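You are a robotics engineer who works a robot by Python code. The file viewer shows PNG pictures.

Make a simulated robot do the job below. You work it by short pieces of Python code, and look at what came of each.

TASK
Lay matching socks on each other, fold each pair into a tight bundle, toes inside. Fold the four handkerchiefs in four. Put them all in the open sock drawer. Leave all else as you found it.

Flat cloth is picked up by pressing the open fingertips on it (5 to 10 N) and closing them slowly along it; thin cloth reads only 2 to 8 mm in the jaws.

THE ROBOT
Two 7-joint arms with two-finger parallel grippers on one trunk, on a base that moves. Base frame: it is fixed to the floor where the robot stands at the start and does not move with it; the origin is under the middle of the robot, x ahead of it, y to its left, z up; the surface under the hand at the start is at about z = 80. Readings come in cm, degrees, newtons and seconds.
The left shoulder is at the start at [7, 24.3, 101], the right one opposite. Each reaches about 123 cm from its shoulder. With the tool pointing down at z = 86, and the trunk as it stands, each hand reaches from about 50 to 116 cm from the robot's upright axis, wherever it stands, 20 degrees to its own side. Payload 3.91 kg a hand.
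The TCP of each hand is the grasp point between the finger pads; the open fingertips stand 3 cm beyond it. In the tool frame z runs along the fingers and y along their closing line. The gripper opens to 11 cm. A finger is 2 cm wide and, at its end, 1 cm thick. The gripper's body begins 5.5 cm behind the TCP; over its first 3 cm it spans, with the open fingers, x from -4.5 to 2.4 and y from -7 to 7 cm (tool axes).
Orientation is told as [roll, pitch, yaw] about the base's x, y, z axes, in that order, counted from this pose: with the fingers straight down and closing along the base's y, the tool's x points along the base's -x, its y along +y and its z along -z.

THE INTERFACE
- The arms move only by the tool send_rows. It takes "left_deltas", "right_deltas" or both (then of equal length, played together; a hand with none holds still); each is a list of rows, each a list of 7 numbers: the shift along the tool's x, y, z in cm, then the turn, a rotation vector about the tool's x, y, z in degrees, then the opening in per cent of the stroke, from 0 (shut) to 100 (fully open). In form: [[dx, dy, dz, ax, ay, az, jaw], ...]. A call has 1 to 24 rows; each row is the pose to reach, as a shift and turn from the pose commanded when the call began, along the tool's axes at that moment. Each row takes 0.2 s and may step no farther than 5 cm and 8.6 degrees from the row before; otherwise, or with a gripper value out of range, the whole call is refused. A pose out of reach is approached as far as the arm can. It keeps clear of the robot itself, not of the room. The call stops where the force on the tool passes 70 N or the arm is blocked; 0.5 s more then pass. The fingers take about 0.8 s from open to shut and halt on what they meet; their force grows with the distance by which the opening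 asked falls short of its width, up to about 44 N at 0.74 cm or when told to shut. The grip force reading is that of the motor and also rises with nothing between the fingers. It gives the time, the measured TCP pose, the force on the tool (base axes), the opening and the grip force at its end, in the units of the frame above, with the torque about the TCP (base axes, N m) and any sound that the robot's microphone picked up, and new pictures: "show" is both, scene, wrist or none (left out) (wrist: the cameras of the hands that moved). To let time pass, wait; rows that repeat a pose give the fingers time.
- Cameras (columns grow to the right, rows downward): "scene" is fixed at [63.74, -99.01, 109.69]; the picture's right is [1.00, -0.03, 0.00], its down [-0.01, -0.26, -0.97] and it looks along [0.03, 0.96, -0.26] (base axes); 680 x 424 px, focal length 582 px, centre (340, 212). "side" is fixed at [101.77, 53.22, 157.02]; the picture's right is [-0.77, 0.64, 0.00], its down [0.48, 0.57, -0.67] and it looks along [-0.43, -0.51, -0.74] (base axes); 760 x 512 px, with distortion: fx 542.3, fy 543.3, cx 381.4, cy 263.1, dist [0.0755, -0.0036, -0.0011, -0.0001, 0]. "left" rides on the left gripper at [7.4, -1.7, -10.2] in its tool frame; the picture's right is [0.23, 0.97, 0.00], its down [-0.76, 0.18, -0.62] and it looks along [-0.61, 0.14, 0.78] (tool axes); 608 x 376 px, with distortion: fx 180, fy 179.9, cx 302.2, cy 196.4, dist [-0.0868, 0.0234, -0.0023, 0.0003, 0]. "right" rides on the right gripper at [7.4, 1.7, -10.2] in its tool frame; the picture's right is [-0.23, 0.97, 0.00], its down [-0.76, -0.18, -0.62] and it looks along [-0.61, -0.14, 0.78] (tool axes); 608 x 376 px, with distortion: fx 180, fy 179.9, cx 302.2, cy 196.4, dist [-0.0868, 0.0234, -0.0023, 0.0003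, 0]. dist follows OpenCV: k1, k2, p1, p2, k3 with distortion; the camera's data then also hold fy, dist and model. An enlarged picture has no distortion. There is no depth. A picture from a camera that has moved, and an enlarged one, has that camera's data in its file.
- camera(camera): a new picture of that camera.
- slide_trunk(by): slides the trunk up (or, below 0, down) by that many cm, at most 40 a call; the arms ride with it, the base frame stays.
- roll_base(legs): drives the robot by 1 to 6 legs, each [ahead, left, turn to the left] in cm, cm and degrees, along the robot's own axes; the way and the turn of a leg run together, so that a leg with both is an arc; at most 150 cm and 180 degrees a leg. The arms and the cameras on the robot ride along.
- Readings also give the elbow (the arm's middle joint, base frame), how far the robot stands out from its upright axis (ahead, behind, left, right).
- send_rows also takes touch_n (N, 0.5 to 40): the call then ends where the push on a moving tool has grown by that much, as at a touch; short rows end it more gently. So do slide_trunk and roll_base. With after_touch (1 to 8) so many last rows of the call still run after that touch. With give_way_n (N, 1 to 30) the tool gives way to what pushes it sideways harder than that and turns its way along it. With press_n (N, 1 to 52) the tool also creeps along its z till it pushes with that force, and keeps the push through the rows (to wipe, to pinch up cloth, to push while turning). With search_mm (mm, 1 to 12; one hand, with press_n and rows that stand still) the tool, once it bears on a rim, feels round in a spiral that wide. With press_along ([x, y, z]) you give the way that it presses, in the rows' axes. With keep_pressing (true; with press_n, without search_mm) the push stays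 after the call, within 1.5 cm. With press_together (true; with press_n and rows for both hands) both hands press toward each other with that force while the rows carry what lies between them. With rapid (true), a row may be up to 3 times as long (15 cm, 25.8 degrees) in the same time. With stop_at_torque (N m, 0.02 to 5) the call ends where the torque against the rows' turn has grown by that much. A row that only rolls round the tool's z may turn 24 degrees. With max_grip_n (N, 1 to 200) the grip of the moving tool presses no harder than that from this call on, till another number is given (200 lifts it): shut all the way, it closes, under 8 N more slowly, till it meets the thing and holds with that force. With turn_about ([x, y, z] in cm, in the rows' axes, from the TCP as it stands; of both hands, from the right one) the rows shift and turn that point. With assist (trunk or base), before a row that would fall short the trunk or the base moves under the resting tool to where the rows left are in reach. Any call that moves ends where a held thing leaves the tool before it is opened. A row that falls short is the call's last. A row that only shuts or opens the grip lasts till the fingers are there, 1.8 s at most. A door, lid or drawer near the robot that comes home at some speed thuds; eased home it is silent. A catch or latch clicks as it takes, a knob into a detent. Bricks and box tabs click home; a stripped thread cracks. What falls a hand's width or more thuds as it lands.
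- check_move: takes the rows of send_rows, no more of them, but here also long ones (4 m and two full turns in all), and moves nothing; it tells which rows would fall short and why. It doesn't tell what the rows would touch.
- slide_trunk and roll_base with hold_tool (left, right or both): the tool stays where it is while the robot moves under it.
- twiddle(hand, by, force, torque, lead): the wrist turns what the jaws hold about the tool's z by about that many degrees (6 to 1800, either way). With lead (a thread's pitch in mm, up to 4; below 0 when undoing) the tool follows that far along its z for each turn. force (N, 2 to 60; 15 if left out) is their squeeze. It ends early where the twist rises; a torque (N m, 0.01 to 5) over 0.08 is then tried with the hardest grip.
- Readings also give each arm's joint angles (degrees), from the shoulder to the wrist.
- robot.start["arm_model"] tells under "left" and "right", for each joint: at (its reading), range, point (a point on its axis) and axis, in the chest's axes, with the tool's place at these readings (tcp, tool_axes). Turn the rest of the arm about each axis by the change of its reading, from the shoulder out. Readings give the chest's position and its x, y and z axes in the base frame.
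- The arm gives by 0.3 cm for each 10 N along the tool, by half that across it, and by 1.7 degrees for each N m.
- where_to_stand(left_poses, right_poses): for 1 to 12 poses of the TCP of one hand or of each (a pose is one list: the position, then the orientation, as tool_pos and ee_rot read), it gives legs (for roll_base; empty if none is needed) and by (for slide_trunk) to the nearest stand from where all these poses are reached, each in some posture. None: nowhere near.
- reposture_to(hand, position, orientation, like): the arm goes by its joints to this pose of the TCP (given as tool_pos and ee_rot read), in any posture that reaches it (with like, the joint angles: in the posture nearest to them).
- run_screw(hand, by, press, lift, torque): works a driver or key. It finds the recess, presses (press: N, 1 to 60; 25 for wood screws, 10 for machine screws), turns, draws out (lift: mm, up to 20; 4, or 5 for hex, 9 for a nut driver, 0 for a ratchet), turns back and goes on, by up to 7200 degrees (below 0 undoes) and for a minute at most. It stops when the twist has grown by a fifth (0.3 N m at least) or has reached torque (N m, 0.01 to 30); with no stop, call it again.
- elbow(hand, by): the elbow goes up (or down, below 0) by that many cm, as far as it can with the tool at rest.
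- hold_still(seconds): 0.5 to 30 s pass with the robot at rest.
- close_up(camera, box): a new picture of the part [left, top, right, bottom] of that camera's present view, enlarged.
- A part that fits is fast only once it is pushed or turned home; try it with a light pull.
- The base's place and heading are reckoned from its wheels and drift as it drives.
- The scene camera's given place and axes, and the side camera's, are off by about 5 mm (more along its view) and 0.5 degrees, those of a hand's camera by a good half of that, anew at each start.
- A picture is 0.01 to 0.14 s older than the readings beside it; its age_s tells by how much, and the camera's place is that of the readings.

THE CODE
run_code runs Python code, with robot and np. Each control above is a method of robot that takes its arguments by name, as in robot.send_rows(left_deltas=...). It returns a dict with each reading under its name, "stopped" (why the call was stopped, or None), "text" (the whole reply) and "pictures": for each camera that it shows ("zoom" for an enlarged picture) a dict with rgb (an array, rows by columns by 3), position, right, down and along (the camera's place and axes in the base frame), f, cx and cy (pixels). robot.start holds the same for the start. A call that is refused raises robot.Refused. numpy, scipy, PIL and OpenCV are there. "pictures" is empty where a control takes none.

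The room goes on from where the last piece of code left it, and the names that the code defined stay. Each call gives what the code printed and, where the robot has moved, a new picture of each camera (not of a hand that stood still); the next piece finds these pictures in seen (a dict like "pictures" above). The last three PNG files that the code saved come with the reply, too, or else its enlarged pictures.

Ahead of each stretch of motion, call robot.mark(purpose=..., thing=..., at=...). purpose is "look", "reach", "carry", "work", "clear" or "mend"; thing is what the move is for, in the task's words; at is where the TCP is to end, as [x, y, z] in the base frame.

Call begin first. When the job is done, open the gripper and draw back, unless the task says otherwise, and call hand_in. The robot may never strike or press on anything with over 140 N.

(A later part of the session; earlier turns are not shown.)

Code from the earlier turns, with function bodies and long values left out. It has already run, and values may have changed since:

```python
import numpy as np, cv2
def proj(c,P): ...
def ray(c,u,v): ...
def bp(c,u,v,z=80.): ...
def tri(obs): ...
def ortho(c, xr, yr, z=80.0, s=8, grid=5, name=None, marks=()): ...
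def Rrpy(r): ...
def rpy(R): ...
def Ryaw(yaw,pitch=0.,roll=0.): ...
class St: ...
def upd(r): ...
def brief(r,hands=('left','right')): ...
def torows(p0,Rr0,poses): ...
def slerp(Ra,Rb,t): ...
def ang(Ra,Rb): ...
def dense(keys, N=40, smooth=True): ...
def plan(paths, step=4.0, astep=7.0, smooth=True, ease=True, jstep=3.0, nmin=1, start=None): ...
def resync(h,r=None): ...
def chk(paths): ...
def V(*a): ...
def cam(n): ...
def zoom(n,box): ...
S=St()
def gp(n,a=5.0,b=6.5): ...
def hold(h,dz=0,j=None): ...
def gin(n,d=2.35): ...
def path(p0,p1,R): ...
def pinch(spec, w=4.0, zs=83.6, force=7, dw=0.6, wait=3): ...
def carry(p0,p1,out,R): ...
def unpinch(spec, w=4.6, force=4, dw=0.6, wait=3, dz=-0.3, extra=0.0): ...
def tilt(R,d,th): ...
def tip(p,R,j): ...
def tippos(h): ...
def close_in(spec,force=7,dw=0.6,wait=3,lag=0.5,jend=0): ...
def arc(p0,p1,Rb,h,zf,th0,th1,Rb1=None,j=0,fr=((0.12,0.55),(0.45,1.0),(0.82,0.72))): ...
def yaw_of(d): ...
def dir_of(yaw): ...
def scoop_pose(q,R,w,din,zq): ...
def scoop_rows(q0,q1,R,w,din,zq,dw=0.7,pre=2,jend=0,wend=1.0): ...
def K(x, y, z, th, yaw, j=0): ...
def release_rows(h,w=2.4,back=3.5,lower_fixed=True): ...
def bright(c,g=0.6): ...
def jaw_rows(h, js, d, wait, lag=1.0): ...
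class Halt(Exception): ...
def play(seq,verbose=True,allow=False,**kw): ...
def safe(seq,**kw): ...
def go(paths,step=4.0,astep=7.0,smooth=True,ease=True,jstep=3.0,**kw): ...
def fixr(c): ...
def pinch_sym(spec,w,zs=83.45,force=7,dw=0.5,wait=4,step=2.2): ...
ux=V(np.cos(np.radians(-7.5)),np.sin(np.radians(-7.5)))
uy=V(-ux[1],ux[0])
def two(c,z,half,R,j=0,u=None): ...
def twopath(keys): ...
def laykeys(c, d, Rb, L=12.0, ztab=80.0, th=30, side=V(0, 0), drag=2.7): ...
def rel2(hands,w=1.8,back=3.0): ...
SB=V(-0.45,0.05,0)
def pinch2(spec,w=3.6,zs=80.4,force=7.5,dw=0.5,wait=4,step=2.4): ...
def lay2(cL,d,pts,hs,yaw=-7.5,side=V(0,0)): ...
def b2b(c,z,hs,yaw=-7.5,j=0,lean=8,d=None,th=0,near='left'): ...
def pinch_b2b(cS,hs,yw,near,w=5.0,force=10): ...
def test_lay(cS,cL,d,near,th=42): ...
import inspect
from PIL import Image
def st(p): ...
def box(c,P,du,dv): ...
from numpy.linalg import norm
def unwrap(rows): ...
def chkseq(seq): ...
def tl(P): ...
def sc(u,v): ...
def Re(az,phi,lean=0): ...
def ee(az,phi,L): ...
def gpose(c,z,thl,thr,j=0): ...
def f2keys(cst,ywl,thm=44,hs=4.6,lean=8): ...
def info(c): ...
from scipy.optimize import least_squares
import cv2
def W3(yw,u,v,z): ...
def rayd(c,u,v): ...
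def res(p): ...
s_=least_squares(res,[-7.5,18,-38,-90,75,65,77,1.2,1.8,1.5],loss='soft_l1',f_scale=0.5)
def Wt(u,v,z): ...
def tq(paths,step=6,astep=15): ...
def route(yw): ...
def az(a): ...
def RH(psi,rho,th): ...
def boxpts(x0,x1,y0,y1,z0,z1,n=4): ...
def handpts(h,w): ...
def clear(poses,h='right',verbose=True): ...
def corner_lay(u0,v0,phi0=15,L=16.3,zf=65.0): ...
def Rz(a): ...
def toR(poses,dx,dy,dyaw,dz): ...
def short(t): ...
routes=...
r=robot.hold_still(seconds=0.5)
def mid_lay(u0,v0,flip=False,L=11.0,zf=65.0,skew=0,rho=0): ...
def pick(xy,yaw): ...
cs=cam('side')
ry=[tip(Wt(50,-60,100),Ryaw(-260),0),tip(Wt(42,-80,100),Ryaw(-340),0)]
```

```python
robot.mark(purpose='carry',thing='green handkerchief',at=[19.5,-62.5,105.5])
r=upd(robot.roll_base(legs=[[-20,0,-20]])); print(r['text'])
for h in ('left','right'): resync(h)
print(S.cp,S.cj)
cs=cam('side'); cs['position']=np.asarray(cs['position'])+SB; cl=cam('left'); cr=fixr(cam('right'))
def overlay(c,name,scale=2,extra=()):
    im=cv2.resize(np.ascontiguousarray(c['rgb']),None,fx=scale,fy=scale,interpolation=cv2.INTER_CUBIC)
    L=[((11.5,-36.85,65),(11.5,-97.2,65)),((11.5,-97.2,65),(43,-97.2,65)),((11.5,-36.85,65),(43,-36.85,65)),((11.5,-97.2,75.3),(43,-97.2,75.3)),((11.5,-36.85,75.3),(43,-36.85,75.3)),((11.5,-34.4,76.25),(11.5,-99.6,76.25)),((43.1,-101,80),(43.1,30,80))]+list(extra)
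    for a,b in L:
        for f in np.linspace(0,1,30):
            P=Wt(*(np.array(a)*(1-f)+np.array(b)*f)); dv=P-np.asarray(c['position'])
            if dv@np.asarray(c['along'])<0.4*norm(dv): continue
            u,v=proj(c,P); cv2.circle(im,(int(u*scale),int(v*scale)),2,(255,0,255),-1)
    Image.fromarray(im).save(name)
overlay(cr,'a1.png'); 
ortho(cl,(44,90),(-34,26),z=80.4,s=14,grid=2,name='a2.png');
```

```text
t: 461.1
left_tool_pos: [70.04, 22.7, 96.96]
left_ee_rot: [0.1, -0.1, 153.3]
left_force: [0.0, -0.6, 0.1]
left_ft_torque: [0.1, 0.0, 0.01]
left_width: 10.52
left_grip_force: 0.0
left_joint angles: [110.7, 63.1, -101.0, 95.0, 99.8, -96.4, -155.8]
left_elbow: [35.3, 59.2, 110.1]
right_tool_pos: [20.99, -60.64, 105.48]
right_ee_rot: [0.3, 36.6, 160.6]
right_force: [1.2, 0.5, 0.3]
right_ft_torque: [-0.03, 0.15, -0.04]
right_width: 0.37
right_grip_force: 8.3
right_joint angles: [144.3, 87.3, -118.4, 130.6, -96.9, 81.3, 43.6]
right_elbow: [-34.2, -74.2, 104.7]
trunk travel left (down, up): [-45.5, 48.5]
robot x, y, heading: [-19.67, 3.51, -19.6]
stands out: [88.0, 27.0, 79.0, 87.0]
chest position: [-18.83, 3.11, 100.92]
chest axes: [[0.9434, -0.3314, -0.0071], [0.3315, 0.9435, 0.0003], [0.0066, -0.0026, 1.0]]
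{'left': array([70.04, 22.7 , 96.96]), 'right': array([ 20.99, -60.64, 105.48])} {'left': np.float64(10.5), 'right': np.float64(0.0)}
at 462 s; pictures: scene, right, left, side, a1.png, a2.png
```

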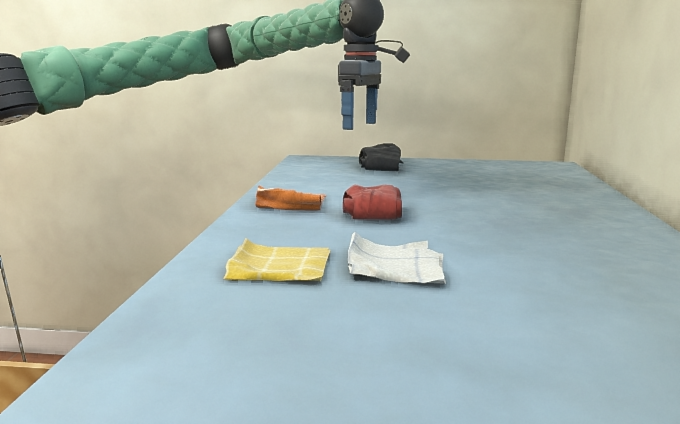

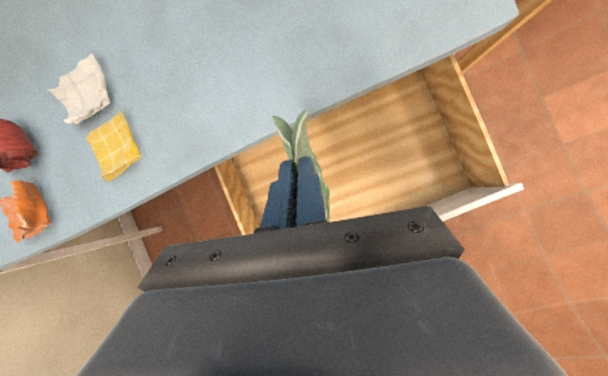

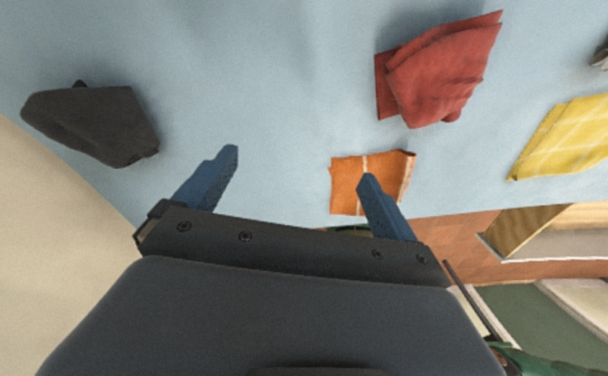

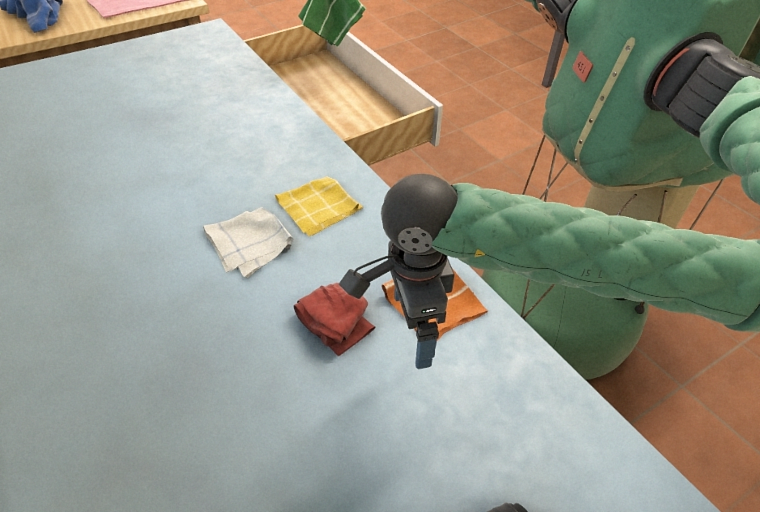

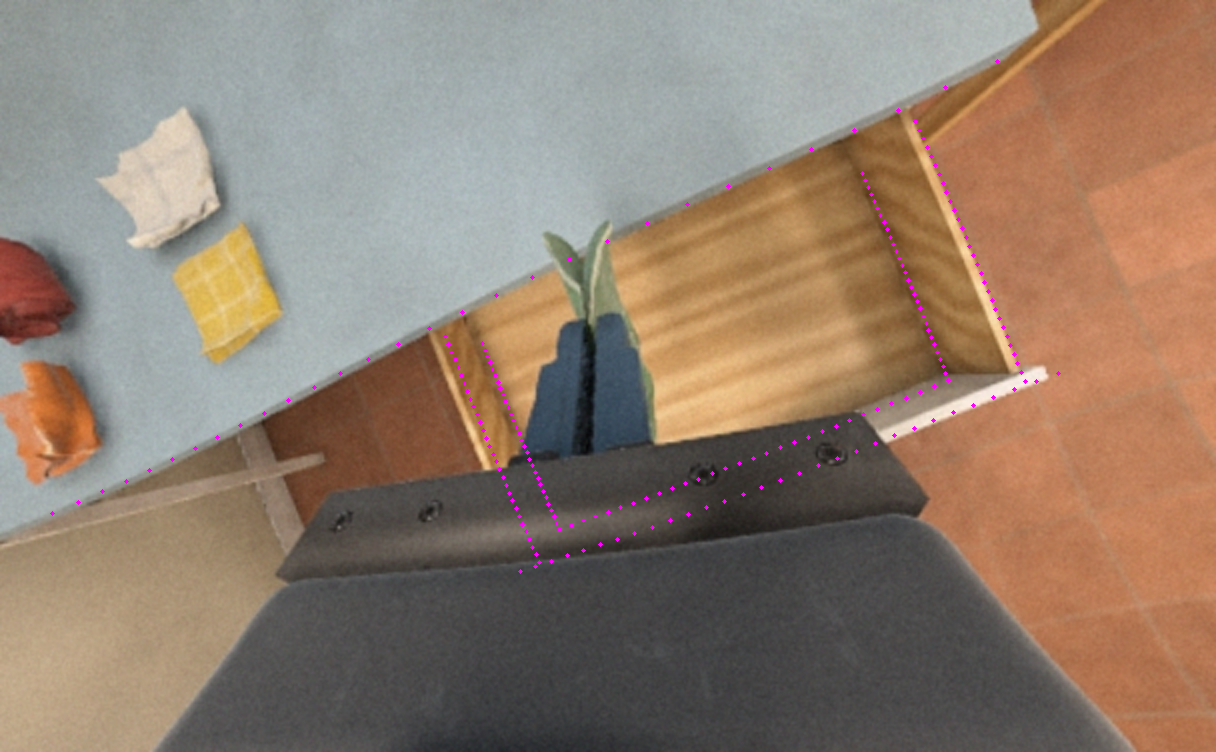

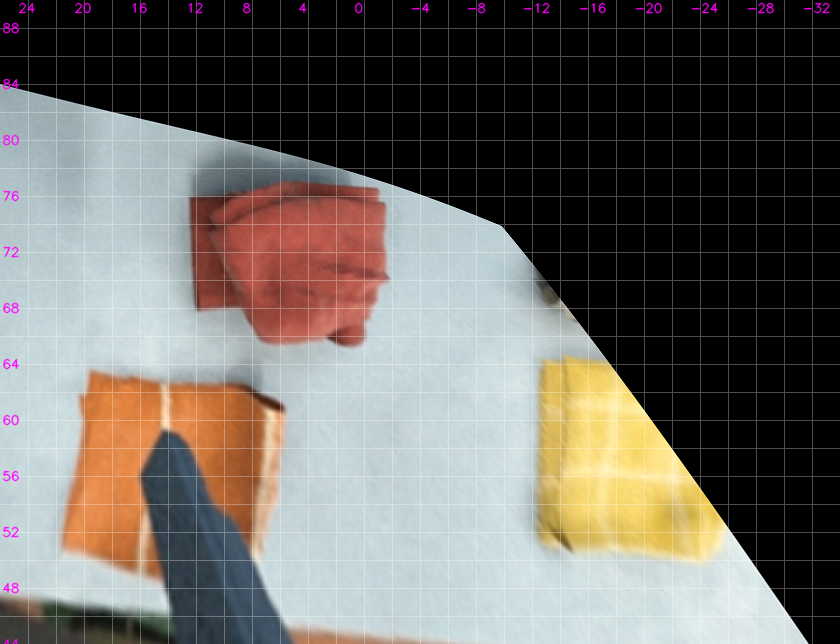

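```python
Za=fixr(zoom('right',[380,30,560,235])); Zb=fixr(zoom('right',[170,110,300,240]))
overlay(Za,'a1.png',2); overlay(Zb,'a2.png',2)
Zs=zoom('side',[395,290,475,380]); Zs['position']=np.asarray(Zs['position'])+SB
im=cv2.resize(np.ascontiguousarray(Zs['rgb']),None,fx=1.5,fy=1.5)
T=tippos('left'); Rl=S.R['left']
for sy in (1,-1):
    for sx in (1,-1):
        u,v=proj(Zs,T+Rl@V(sx*1.0,sy*(S.w['left']/2+0.9),0)); cv2.circle(im,(int(u*1.5),int(v*1.5)),3,(255,0,255),-1)
Image.fromarray(im).save('a3.png')
```

```text
at 462 s; pictures: a1.png, a2.png, a3.png
```

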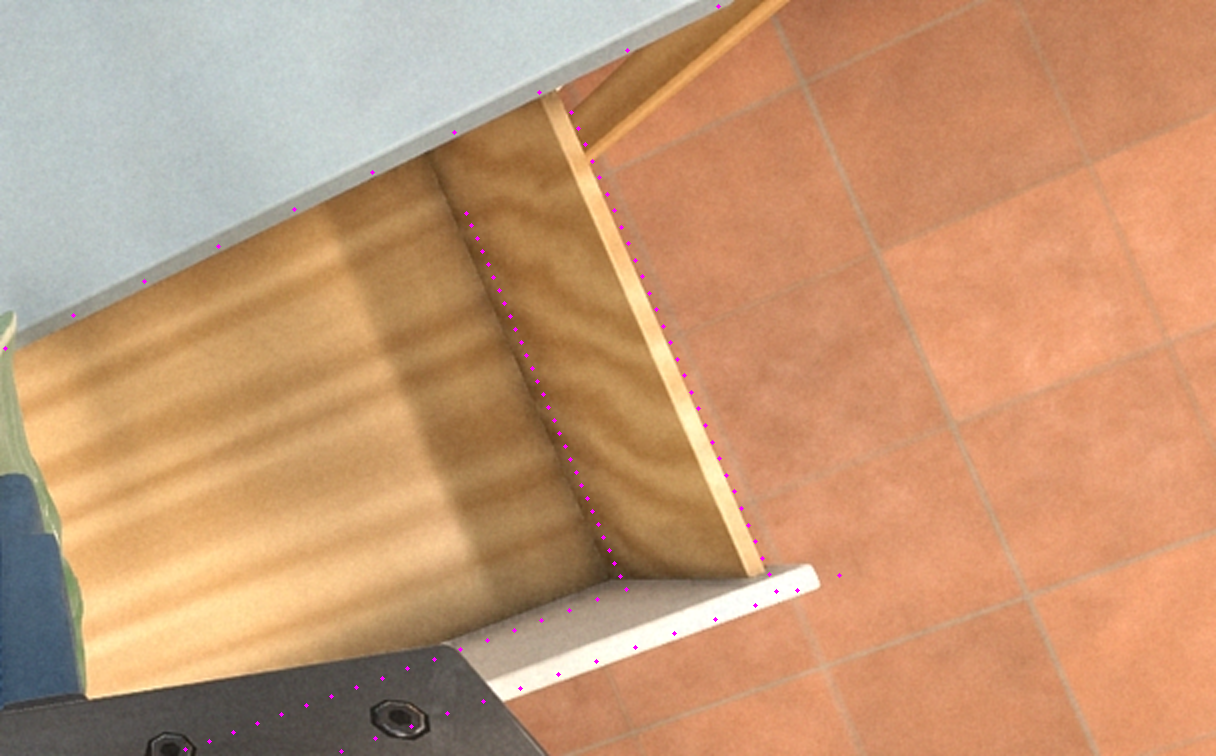

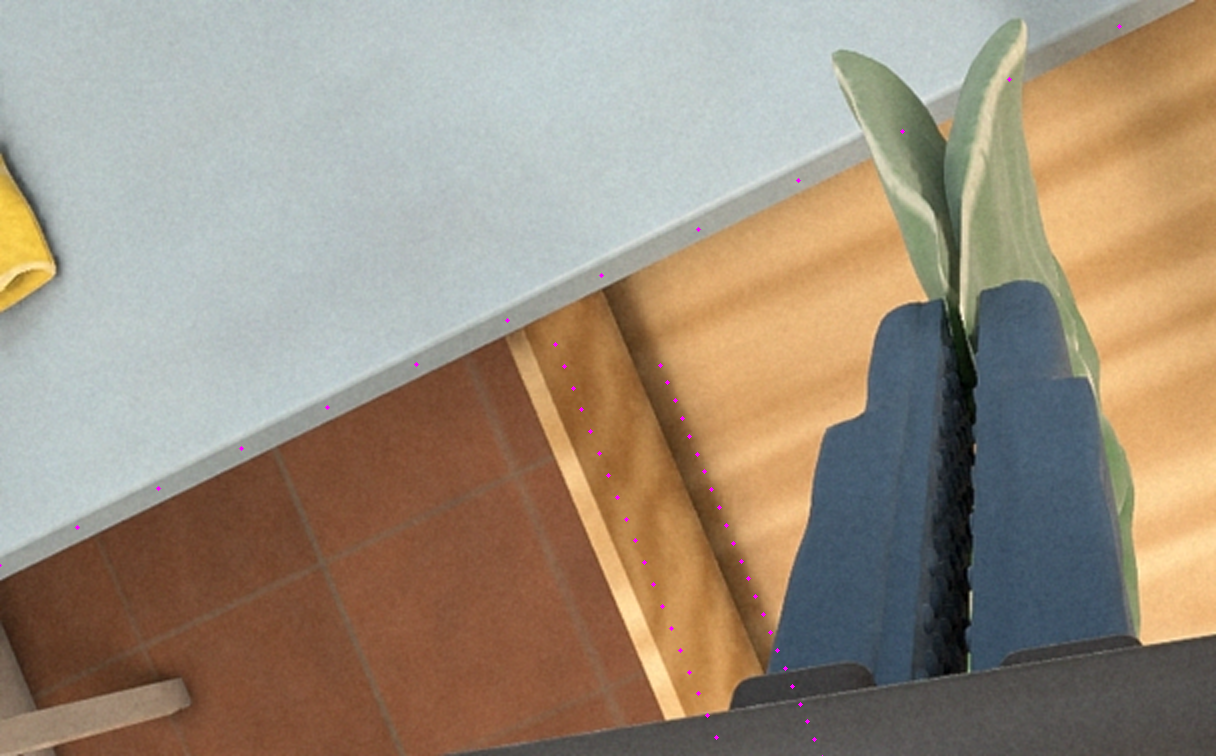

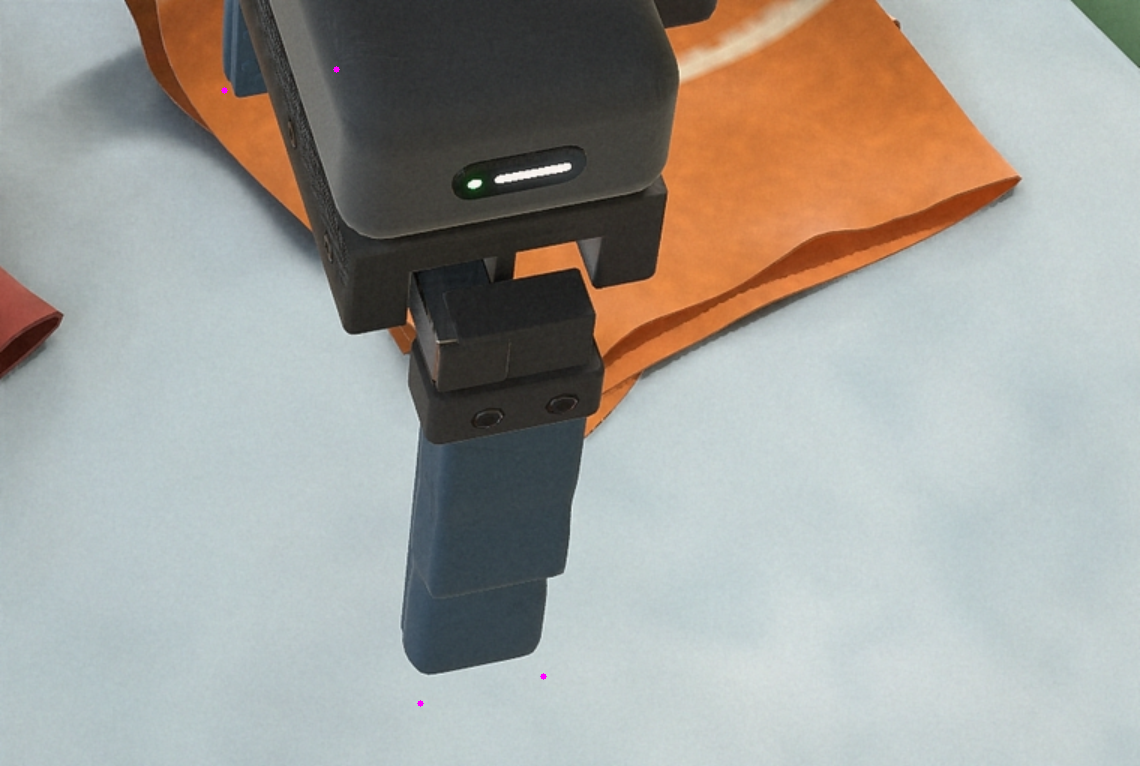

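```python
def res2(p):
    out=list(res(p[:10])); yw,uf,vl,vr,zt,zf,zF,tw,tf,ov,dx,dy,da=p
    def P(u,v,z): 
        X=W3(yw,u,v,z); return Rz(da)@(X-V(20,-70,0))+V(20+dx,-70+dy,0)
    def pt(c,px,X,w=3):
        dv=X-np.asarray(c['position']); dv/=norm(dv); out.extend(w*np.degrees(np.cross(dv,rayd(c,px[0]/2,px[1]/2))))
    def ln(c,px,X,Y,w=3):
        n=np.cross(X-np.asarray(c['position']),Y-np.asarray(c['position'])); n/=norm(n); out.append(w*np.degrees(n@rayd(c,px[0]/2,px[1]/2)))
    pt(Za,(615,580),P(uf,vr,zf)); pt(Za,(748,576),P(uf,vr,zt)); pt(Za,(808,564),P(uf,vr-tw-ov,zF))
    ln(Za,(428,155),P(uf,vr,zf),P(40,vr,zf)); ln(Za,(541,98),P(uf,vr,zt),P(40,vr,zt)); ln(Za,(487,680),P(uf,vr,zF),P(uf,vl,zF)); ln(Za,(447,644),P(uf,vr,zf),P(uf,vl,zf))
    for c,px in [(Za,(20,332)),(Za,(540,78)),(Zb,(0,556)),(Zb,(860,135))]: ln(c,px,P(43.1,-100,80),P(43.1,0,80))
    for px in [(524,332),(684,716)]: ln(Zb,px,P(uf,vl,zt),P(40,vl,zt))
    for px in [(605,290),(765,672)]: ln(Zb,px,P(uf,vl,zf),P(40,vl,zf))
    return np.array(out)
s2=least_squares(res2,list(s_.x)+[0,1,0],loss='soft_l1',f_scale=0.5)
print(dict(zip('yw uf vl vr zt zf zF tw tf ov dx dy da'.split(),np.round(s2.x,2).tolist()))); print(np.round(s2.fun[46:],1))
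yw_,uf,vl,vr,zt,zf,zF,tw,tf,ov,dx,dy,da=s2.x
def Pn(u,v,z): return Rz(da)@(W3(yw_,u,v,z)-V(20,-70,0))+V(20+dx,-70+dy,0)
for nm,q in [('front/near',(uf,vl)),('front/far',(uf,vr)),('edge/near',(43.1,vl)),('edge/far',(43.1,vr))]:
    X=Pn(*q,zf); print(nm,np.round([X[:2]@ux,X[:2]@uy],1))
```

```text
{'yw': -7.66, 'uf': 11.95, 'vl': -36.61, 'vr': -96.97, 'zt': 75.29, 'zf': 65.44, 'zF': 76.21, 'tw': 0.95, 'tf': 1.86, 'ov': 1.27, 'dx': 0.9, 'dy': 0.81, 'da': 0.47}
[-0.4  0.3 -0.   0.1 -0.5  0.4  0.1 -0.1  0.  -0.  -0.1  0.1 -0.6 -0.2
 -0.2  0.1  0.2 -0.1 -0.1  0.1  0.1]
front/near [ 12.4 -35.9]
front/far [ 12.7 -96.2]
edge/near [ 43.5 -35.7]
edge/far [ 43.9 -96.1]
at 462 s; pictures: none, as the robot has not moved
```

```python
ZF=65.4
ENV={'table':((43.7,125),(-104,70),(77.5,80)),'front':((10.7,12.55),(-98.7,-33.3),(62,76.3)),'near':((11,80),(-35.8,-34.8),(63,75.3)),'far':((11,80),(-97.1,-96.15),(63,75.3)),'floor':((11,80),(-97,-35),(63,ZF))}
lk=corner_lay(15.8,-86.8,15,zf=ZF)
Rk=[tip(Wt(23,-78,100),RH(-150,37,0),0),tip(Wt(16,-86.3,93),RH(-170,37,0),0),lk[0]]
Lk=[tip(V(73,33,95),Ryaw(-140),10.5),tip(V(76,43,94),Ryaw(-75),10.5),tip(V(77,50,93),Ryaw(-7.5),10.5)]
clear(plan({'right':Rk+lk[1:]},3,7)['right']); print(tq({'right':Rk+lk[1:]},4,8))
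robot.mark(purpose='carry',thing='green handkerchief',at=list(np.round(lk[-1][0],1)))
go({'right':Rk,'left':Lk},step=4,astep=8.4)
print(S.q['right'])
Zs=zoom('side',[240,0,400,120]); Image.fromarray(Zs['rgb']).save('a1.png')
Zr=fixr(zoom('right',[150,20,470,240])); Image.fromarray(Zr['rgb']).resize((1216,756),Image.LANCZOS).save('a2.png')
```

```text
{'table': (4.4, 'cam', 25), 'front': (5.1, 'body', 20), 'near': (18.6, 'ball', 25), 'far': (14.3, 'fing', 15), 'floor': (2.5, 'fing', 25)}
(True, '')
t=469.6 stop=None
  R p=[3.38, -86.68, 90.24] rot=[0.2, 37.0, 97.5] F=[0.5, -0.6, 0.4] w=0.37 g=8.4
  L p=[77.01, 50.17, 95.94] rot=[-0.1, 0.1, -7.7] F=[-0.3, -0.5, 0.1] w=10.52 g=0.1
  left joints allow a turn about the tool's z of: [180.0, -150.0] | right joints allow a turn about the tool's z of: [110.0, -250.0]
[133.2, 107.1, -118.4, 120.7, -130.2, 97.6, 71.2]
at 470 s; pictures: scene, right, left, side, a1.png, a2.png
```

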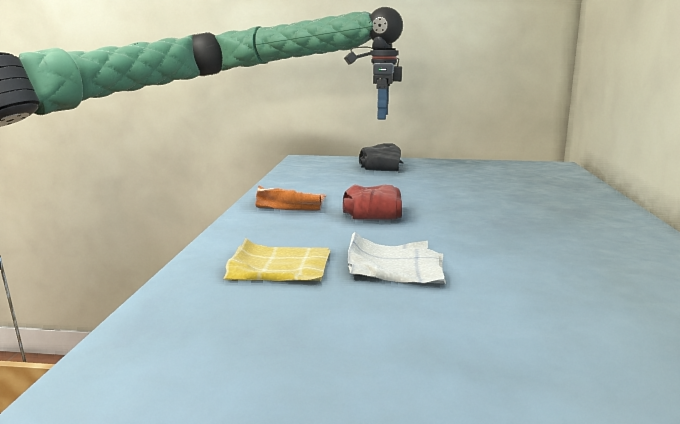

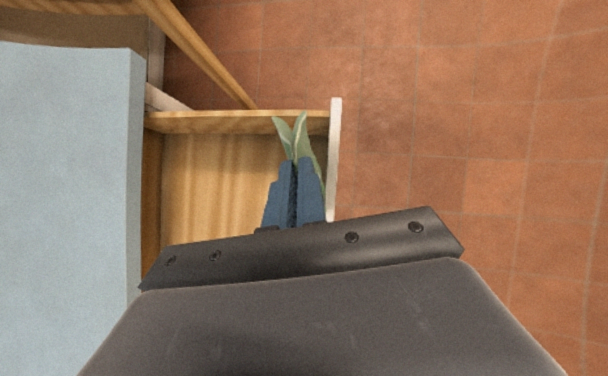

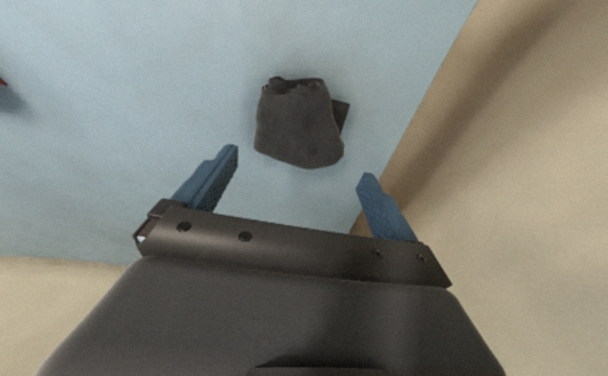

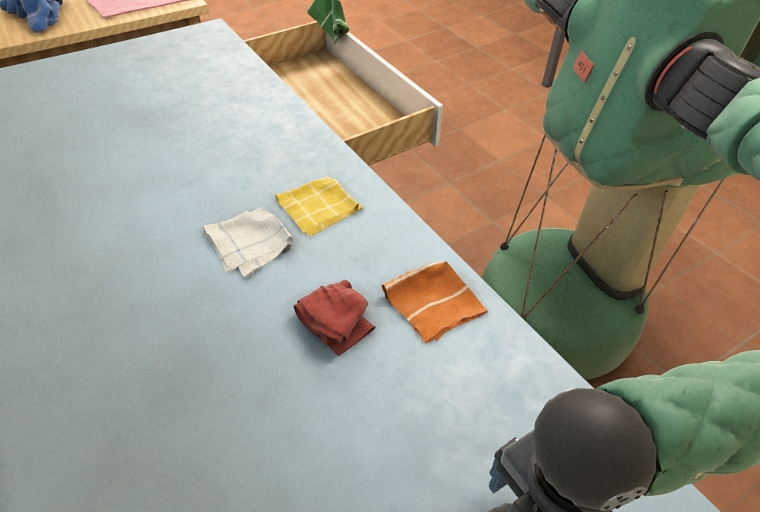

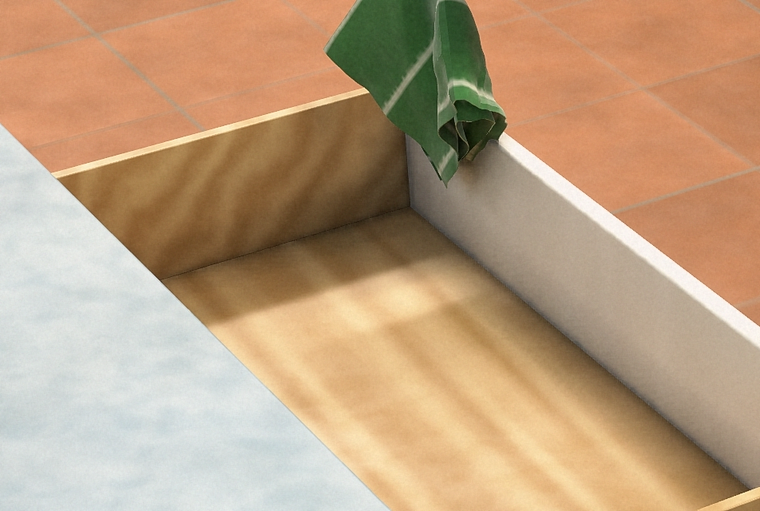

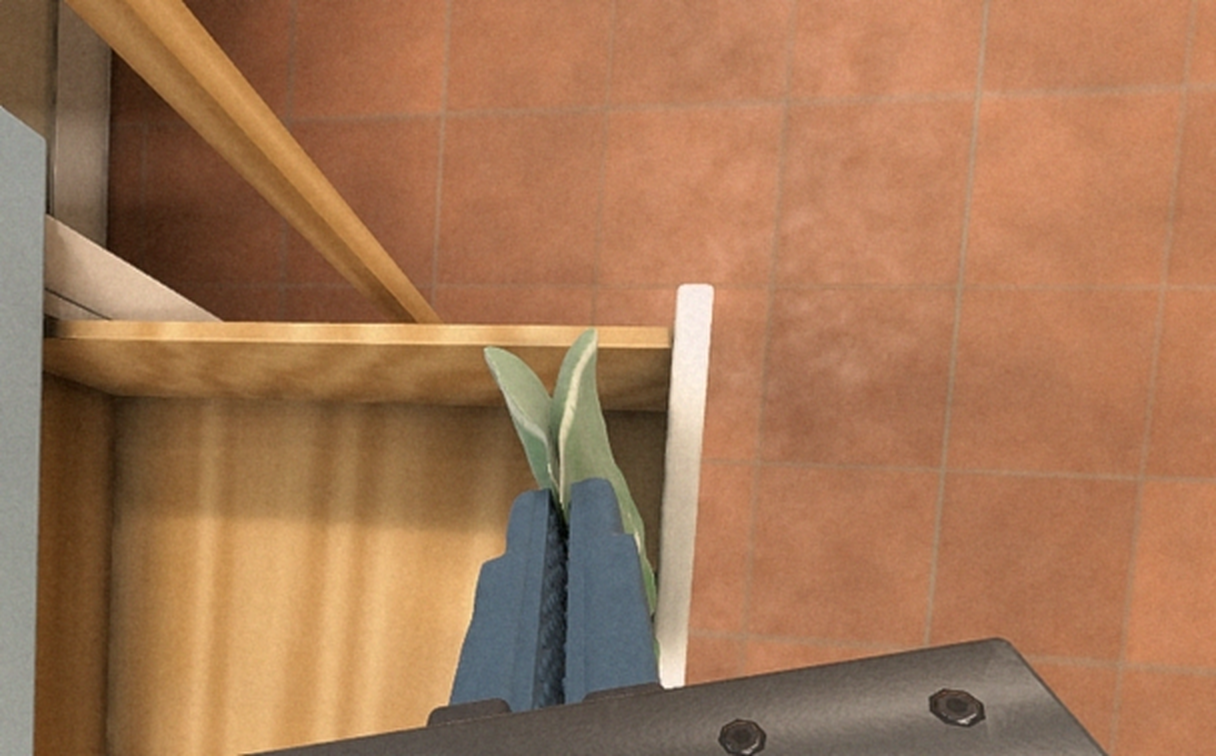

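```python
def uvz(X): return np.round([X[:2]@ux,X[:2]@uy,X[2]],1)
for nm,px,z in [('back/far floor',(112,398),ZF),('back floor',(108,700),ZF),('front/far floor',(668,412),ZF),('rim',(672,346),75.3),('rim',(45,340),75.3),('front top',(668,680),76.2),('table',(45,140),80)]:
    print(nm,uvz(bp(Zr,px[0]/2,px[1]/2,z)))
robot.mark(purpose='mend',thing='green handkerchief',at=list(np.round(tip(Wt(19.3,-86.6,89),RH(-174,37,0),0)[0],1)))
go({'right':[tip(Wt(17,-87,89.5),RH(-174,37,0),0),tip(Wt(19.3,-86.6,88.5),RH(-174,37,0),0)]},step=2)
Zs=zoom('side',[240,0,400,120]); Image.fromarray(Zs['rgb']).save('a1.png')
Zr=fixr(zoom('right',[200,70,400,230])); Image.fromarray(Zr['rgb']).resize((1216,756),Image.LANCZOS).save('a2.png')
```

```text
back/far floor [ 53.3 -96.   65.4]
back floor [ 52.8 -73.8  65.4]
front/far floor [ 13.1 -96.4  65.4]
rim [ 13.  -96.6  75.3]
rim [ 46.8 -96.2  75.3]
front top [ 12.  -81.1  76.2]
table [  41.2 -103.1   80. ]
t=470.9 stop=None
  R p=[7.52, -86.42, 90.95] rot=[-0.2, 37.0, 95.8] F=[0.5, -0.1, 0.6] w=0.37 g=8.2
  right joints allow a turn about the tool's z of: [100.0, -250.0]
at 472 s; pictures: scene, right, side, a1.png, a2.png
```

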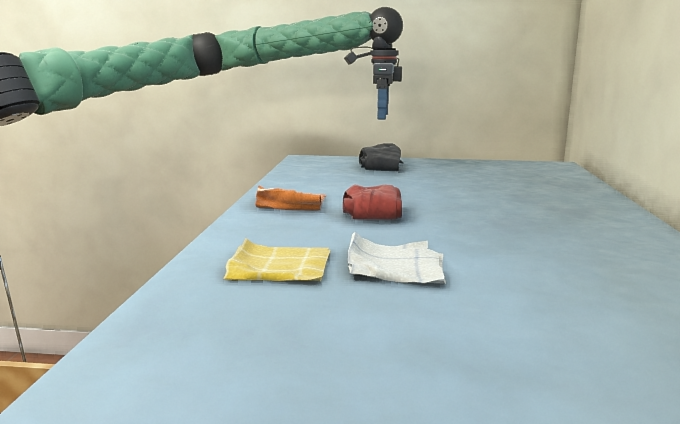

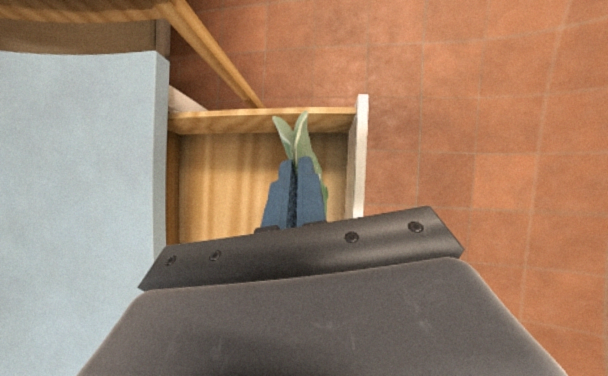

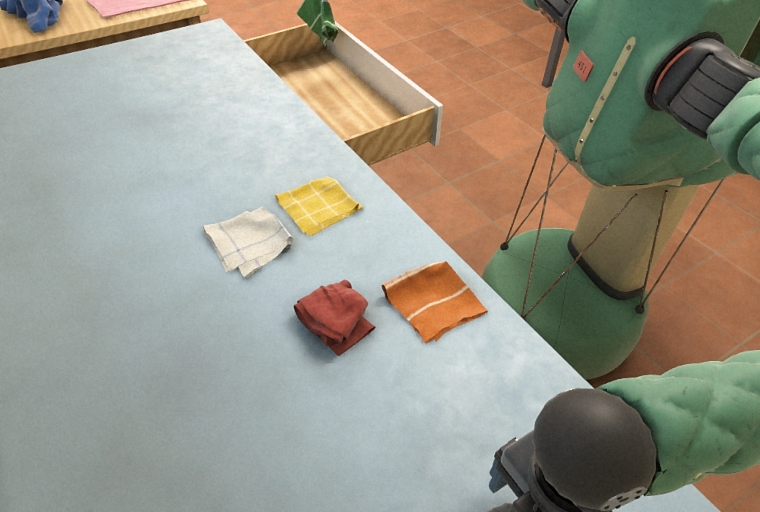

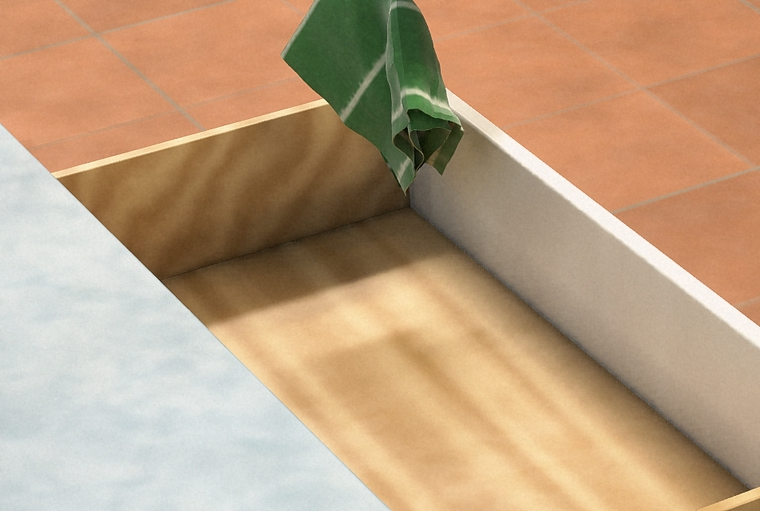

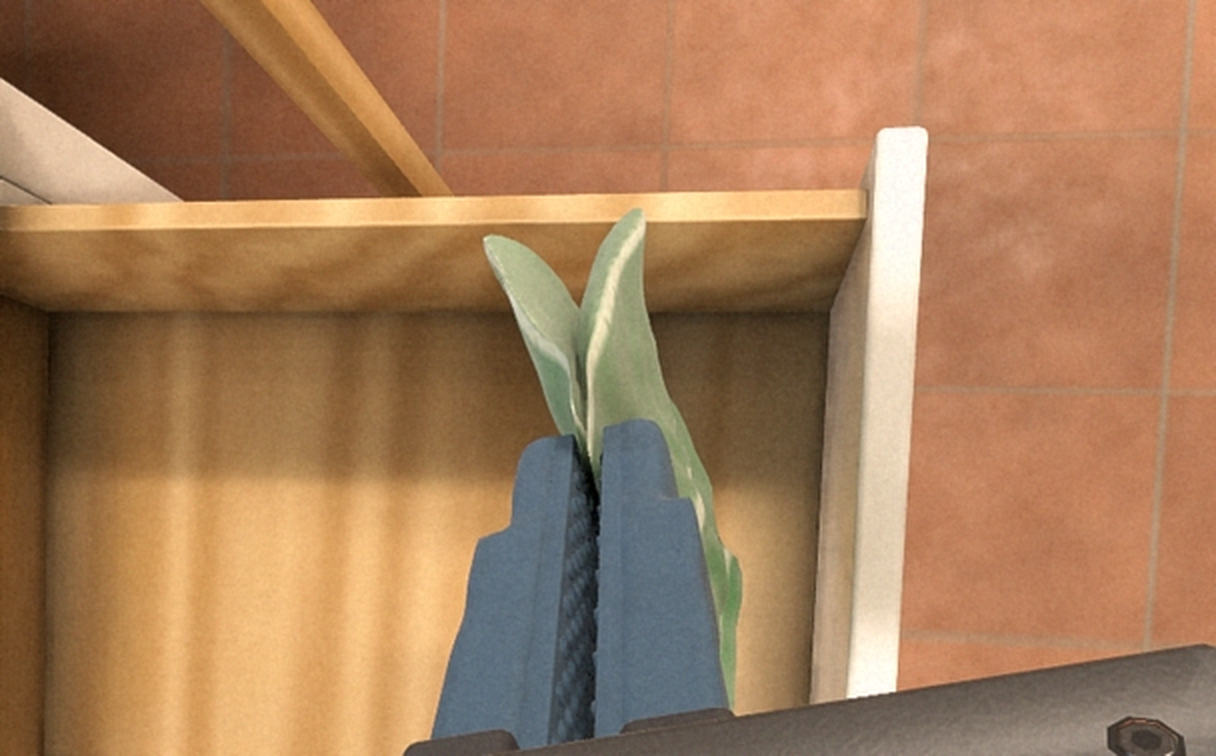

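```python
def W2R(X): return Rz(da)@(np.asarray(X)-V(20,-70,0))+V(20+dx,-70+dy,0)
def sidecam(c):
    c=dict(c); c['position']=W2R(np.asarray(c['position'])+SB)
    for k in ('right','down','along'): c[k]=Rz(da)@np.asarray(c[k])
    return c
Z2=sidecam(zoom('side',[290,0,360,52])); Image.fromarray(Z2['rgb']).save('a1.png')
Z1=sidecam(Zs)
for px in [(405,196),(443,175),(462,130),(282,58)]:
    print(px,[uvz(bp(Z1,*px,z)) for z in (72,74,80)])
print(uvz(tippos('right')))
```

```text
(405, 196) [array([ 18.3, -86.1,  72. ]), array([ 20. , -82.5,  74. ]), array([ 25.3, -71.7,  80. ])]
(443, 175) [array([ 14.3, -87.5,  72. ]), array([ 16.1, -83.8,  74. ]), array([ 21.7, -72.9,  80. ])]
(462, 130) [array([  9.5, -93.2,  72. ]), array([ 11.5, -89.4,  74. ]), array([ 17.4, -78. ,  80. ])]
(282, 58) [array([  15.7, -111.9,   72. ]), array([  17.5, -107.7,   74. ]), array([ 23., -95.,  80.])]
[ 19.2 -86.5  88.6]
at 472 s; pictures: a1.png
```

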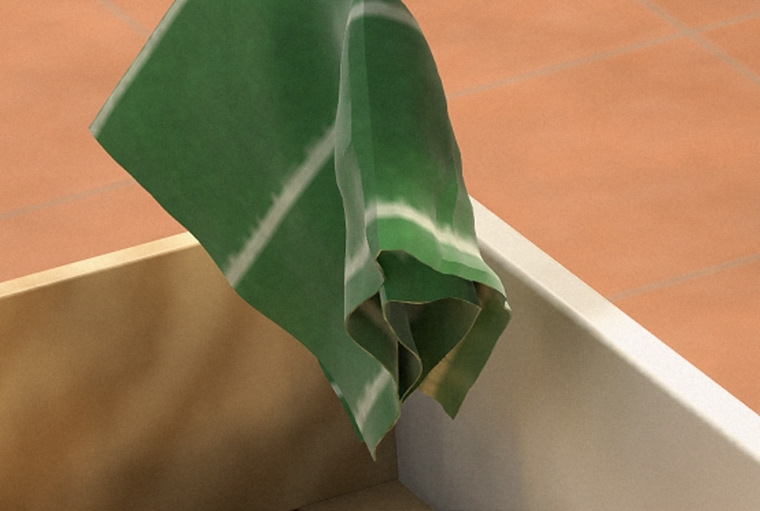

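```python
lk=corner_lay(17.2,-86.6,13,zf=ZF)
ks=[tip(Wt(18.2,-86.7,85.2),RH(-174,37,0),0)]+lk[1:]
clear(plan({'right':ks},3,7)['right'])
robot.mark(purpose='carry',thing='green handkerchief',at=list(np.round(lk[-1][0],1)))
go({'right':ks},step=2.6,astep=7.5)
Zs=sidecam(zoom('side',[260,15,380,110])); Image.fromarray(Zs['rgb']).save('a1.png')
Zr=fixr(zoom('right',[220,60,460,230])); Image.fromarray(Zr['rgb']).resize((1216,756),Image.LANCZOS).save('a2.png')
```

```text
{'table': (3.0, 'cam', 13), 'front': (5.8, 'body', 8), 'near': (18.4, 'ball', 13), 'far': (14.4, 'fing', 2), 'floor': (2.5, 'fing', 13)}
t=475.2 stop=None
  R p=[21.06, -74.4, 69.31] rot=[40.5, 7.8, 160.7] F=[0.3, -1.1, 0.7] w=0.37 g=8.6
  right joints allow a turn about the tool's z of: [120.0, -220.0]
at 475 s; pictures: scene, right, side, a1.png, a2.png
```

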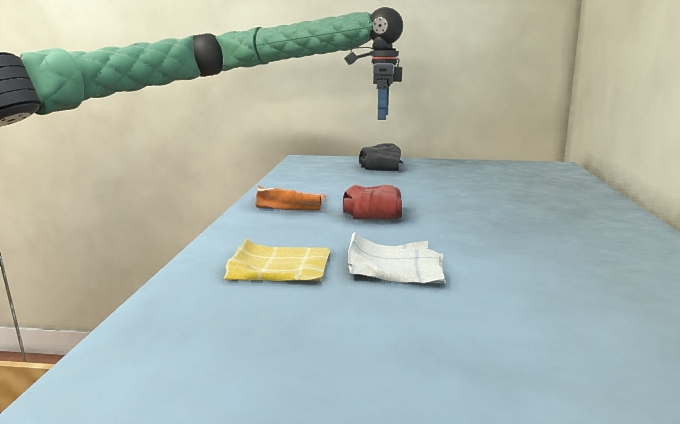

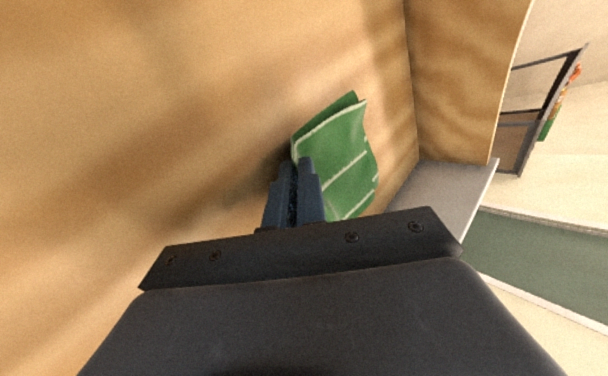

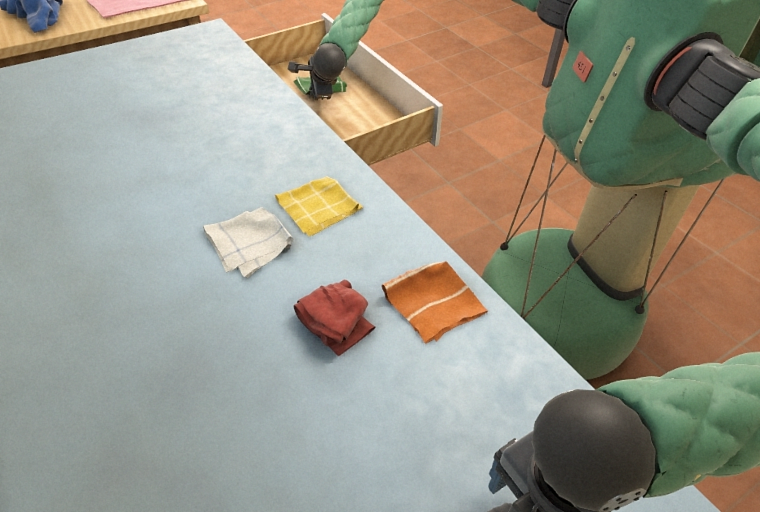

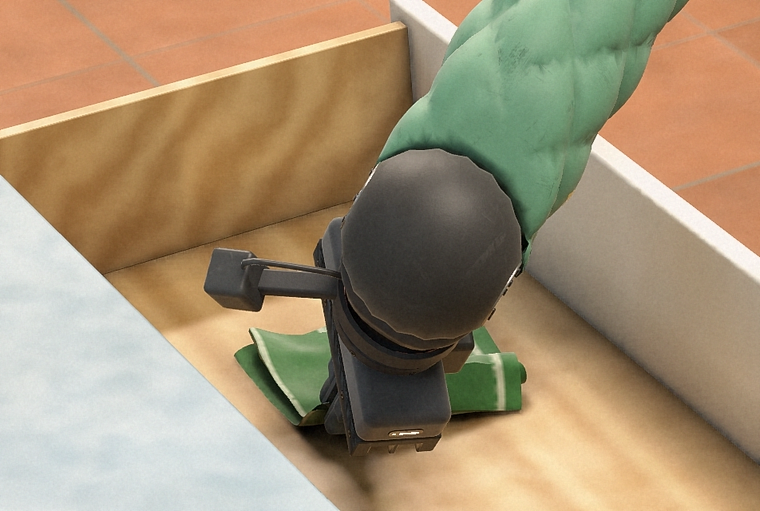

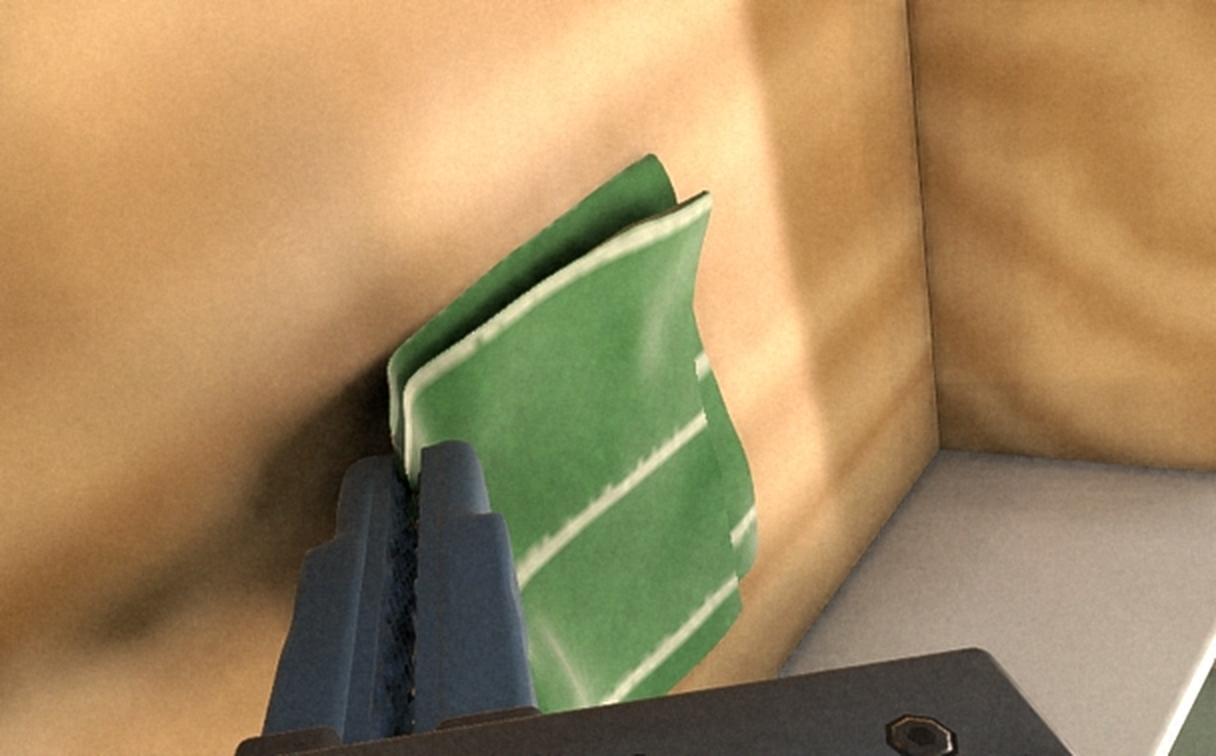

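```python
o,kb=rel2(['right'],w=1.8,back=3.2)
robot.mark(purpose='clear',thing='green handkerchief',at=list(np.round(Wt(29,-73,81),1)))
ks=[kb['right'],tip(Wt(30,-71,73),RH(-105,4,22),1.8),tip(Wt(29,-73,78),Ryaw(-187.5),1.8)]
clear(plan({'right':ks},3,7)['right'])
play(o,verbose=False); go({'right':ks},step=3)
def orthoT(c,ur,vr,z,s=20,name='a.png',marks=()):
    # top view in table axes: u up, v to the left
    M=Rz(7.5); c2=dict(c); c2['position']=M@np.asarray(c['position'])
    for k in ('right','down','along'): c2[k]=M@np.asarray(c[k])
    return ortho(c2,ur,vr,z=z,s=s,grid=2,name=name,marks=marks)
cr=fixr(cam('right')); orthoT(cr,(10,46),(-98,-60),ZF+0.5,22,'a2.png')
Zs=sidecam(zoom('side',[280,55,365,115])); Image.fromarray(Zs['rgb']).save('a1.png')
Zr=fixr(zoom('right',[230,90,450,230])); Image.fromarray(Zr['rgb']).resize((1216,756),Image.LANCZOS).save('a3.png')
```

```text
{'table': (3.1, 'cam', 0), 'front': (12.5, 'body', 0), 'near': (17.9, 'ball', 0), 'far': (19.7, 'body', 8), 'floor': (3.3, 'fing', 0)}
t=478.2 stop=None
  R p=[19.14, -76.01, 81.16] rot=[-0.1, 0.1, 172.5] F=[0.5, 0.1, -0.1] w=1.78 g=0.1
  right joints allow a turn about the tool's z of: [160.0, -180.0]
at 478 s; pictures: scene, right, side, a2.png, a1.png, a3.png
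```

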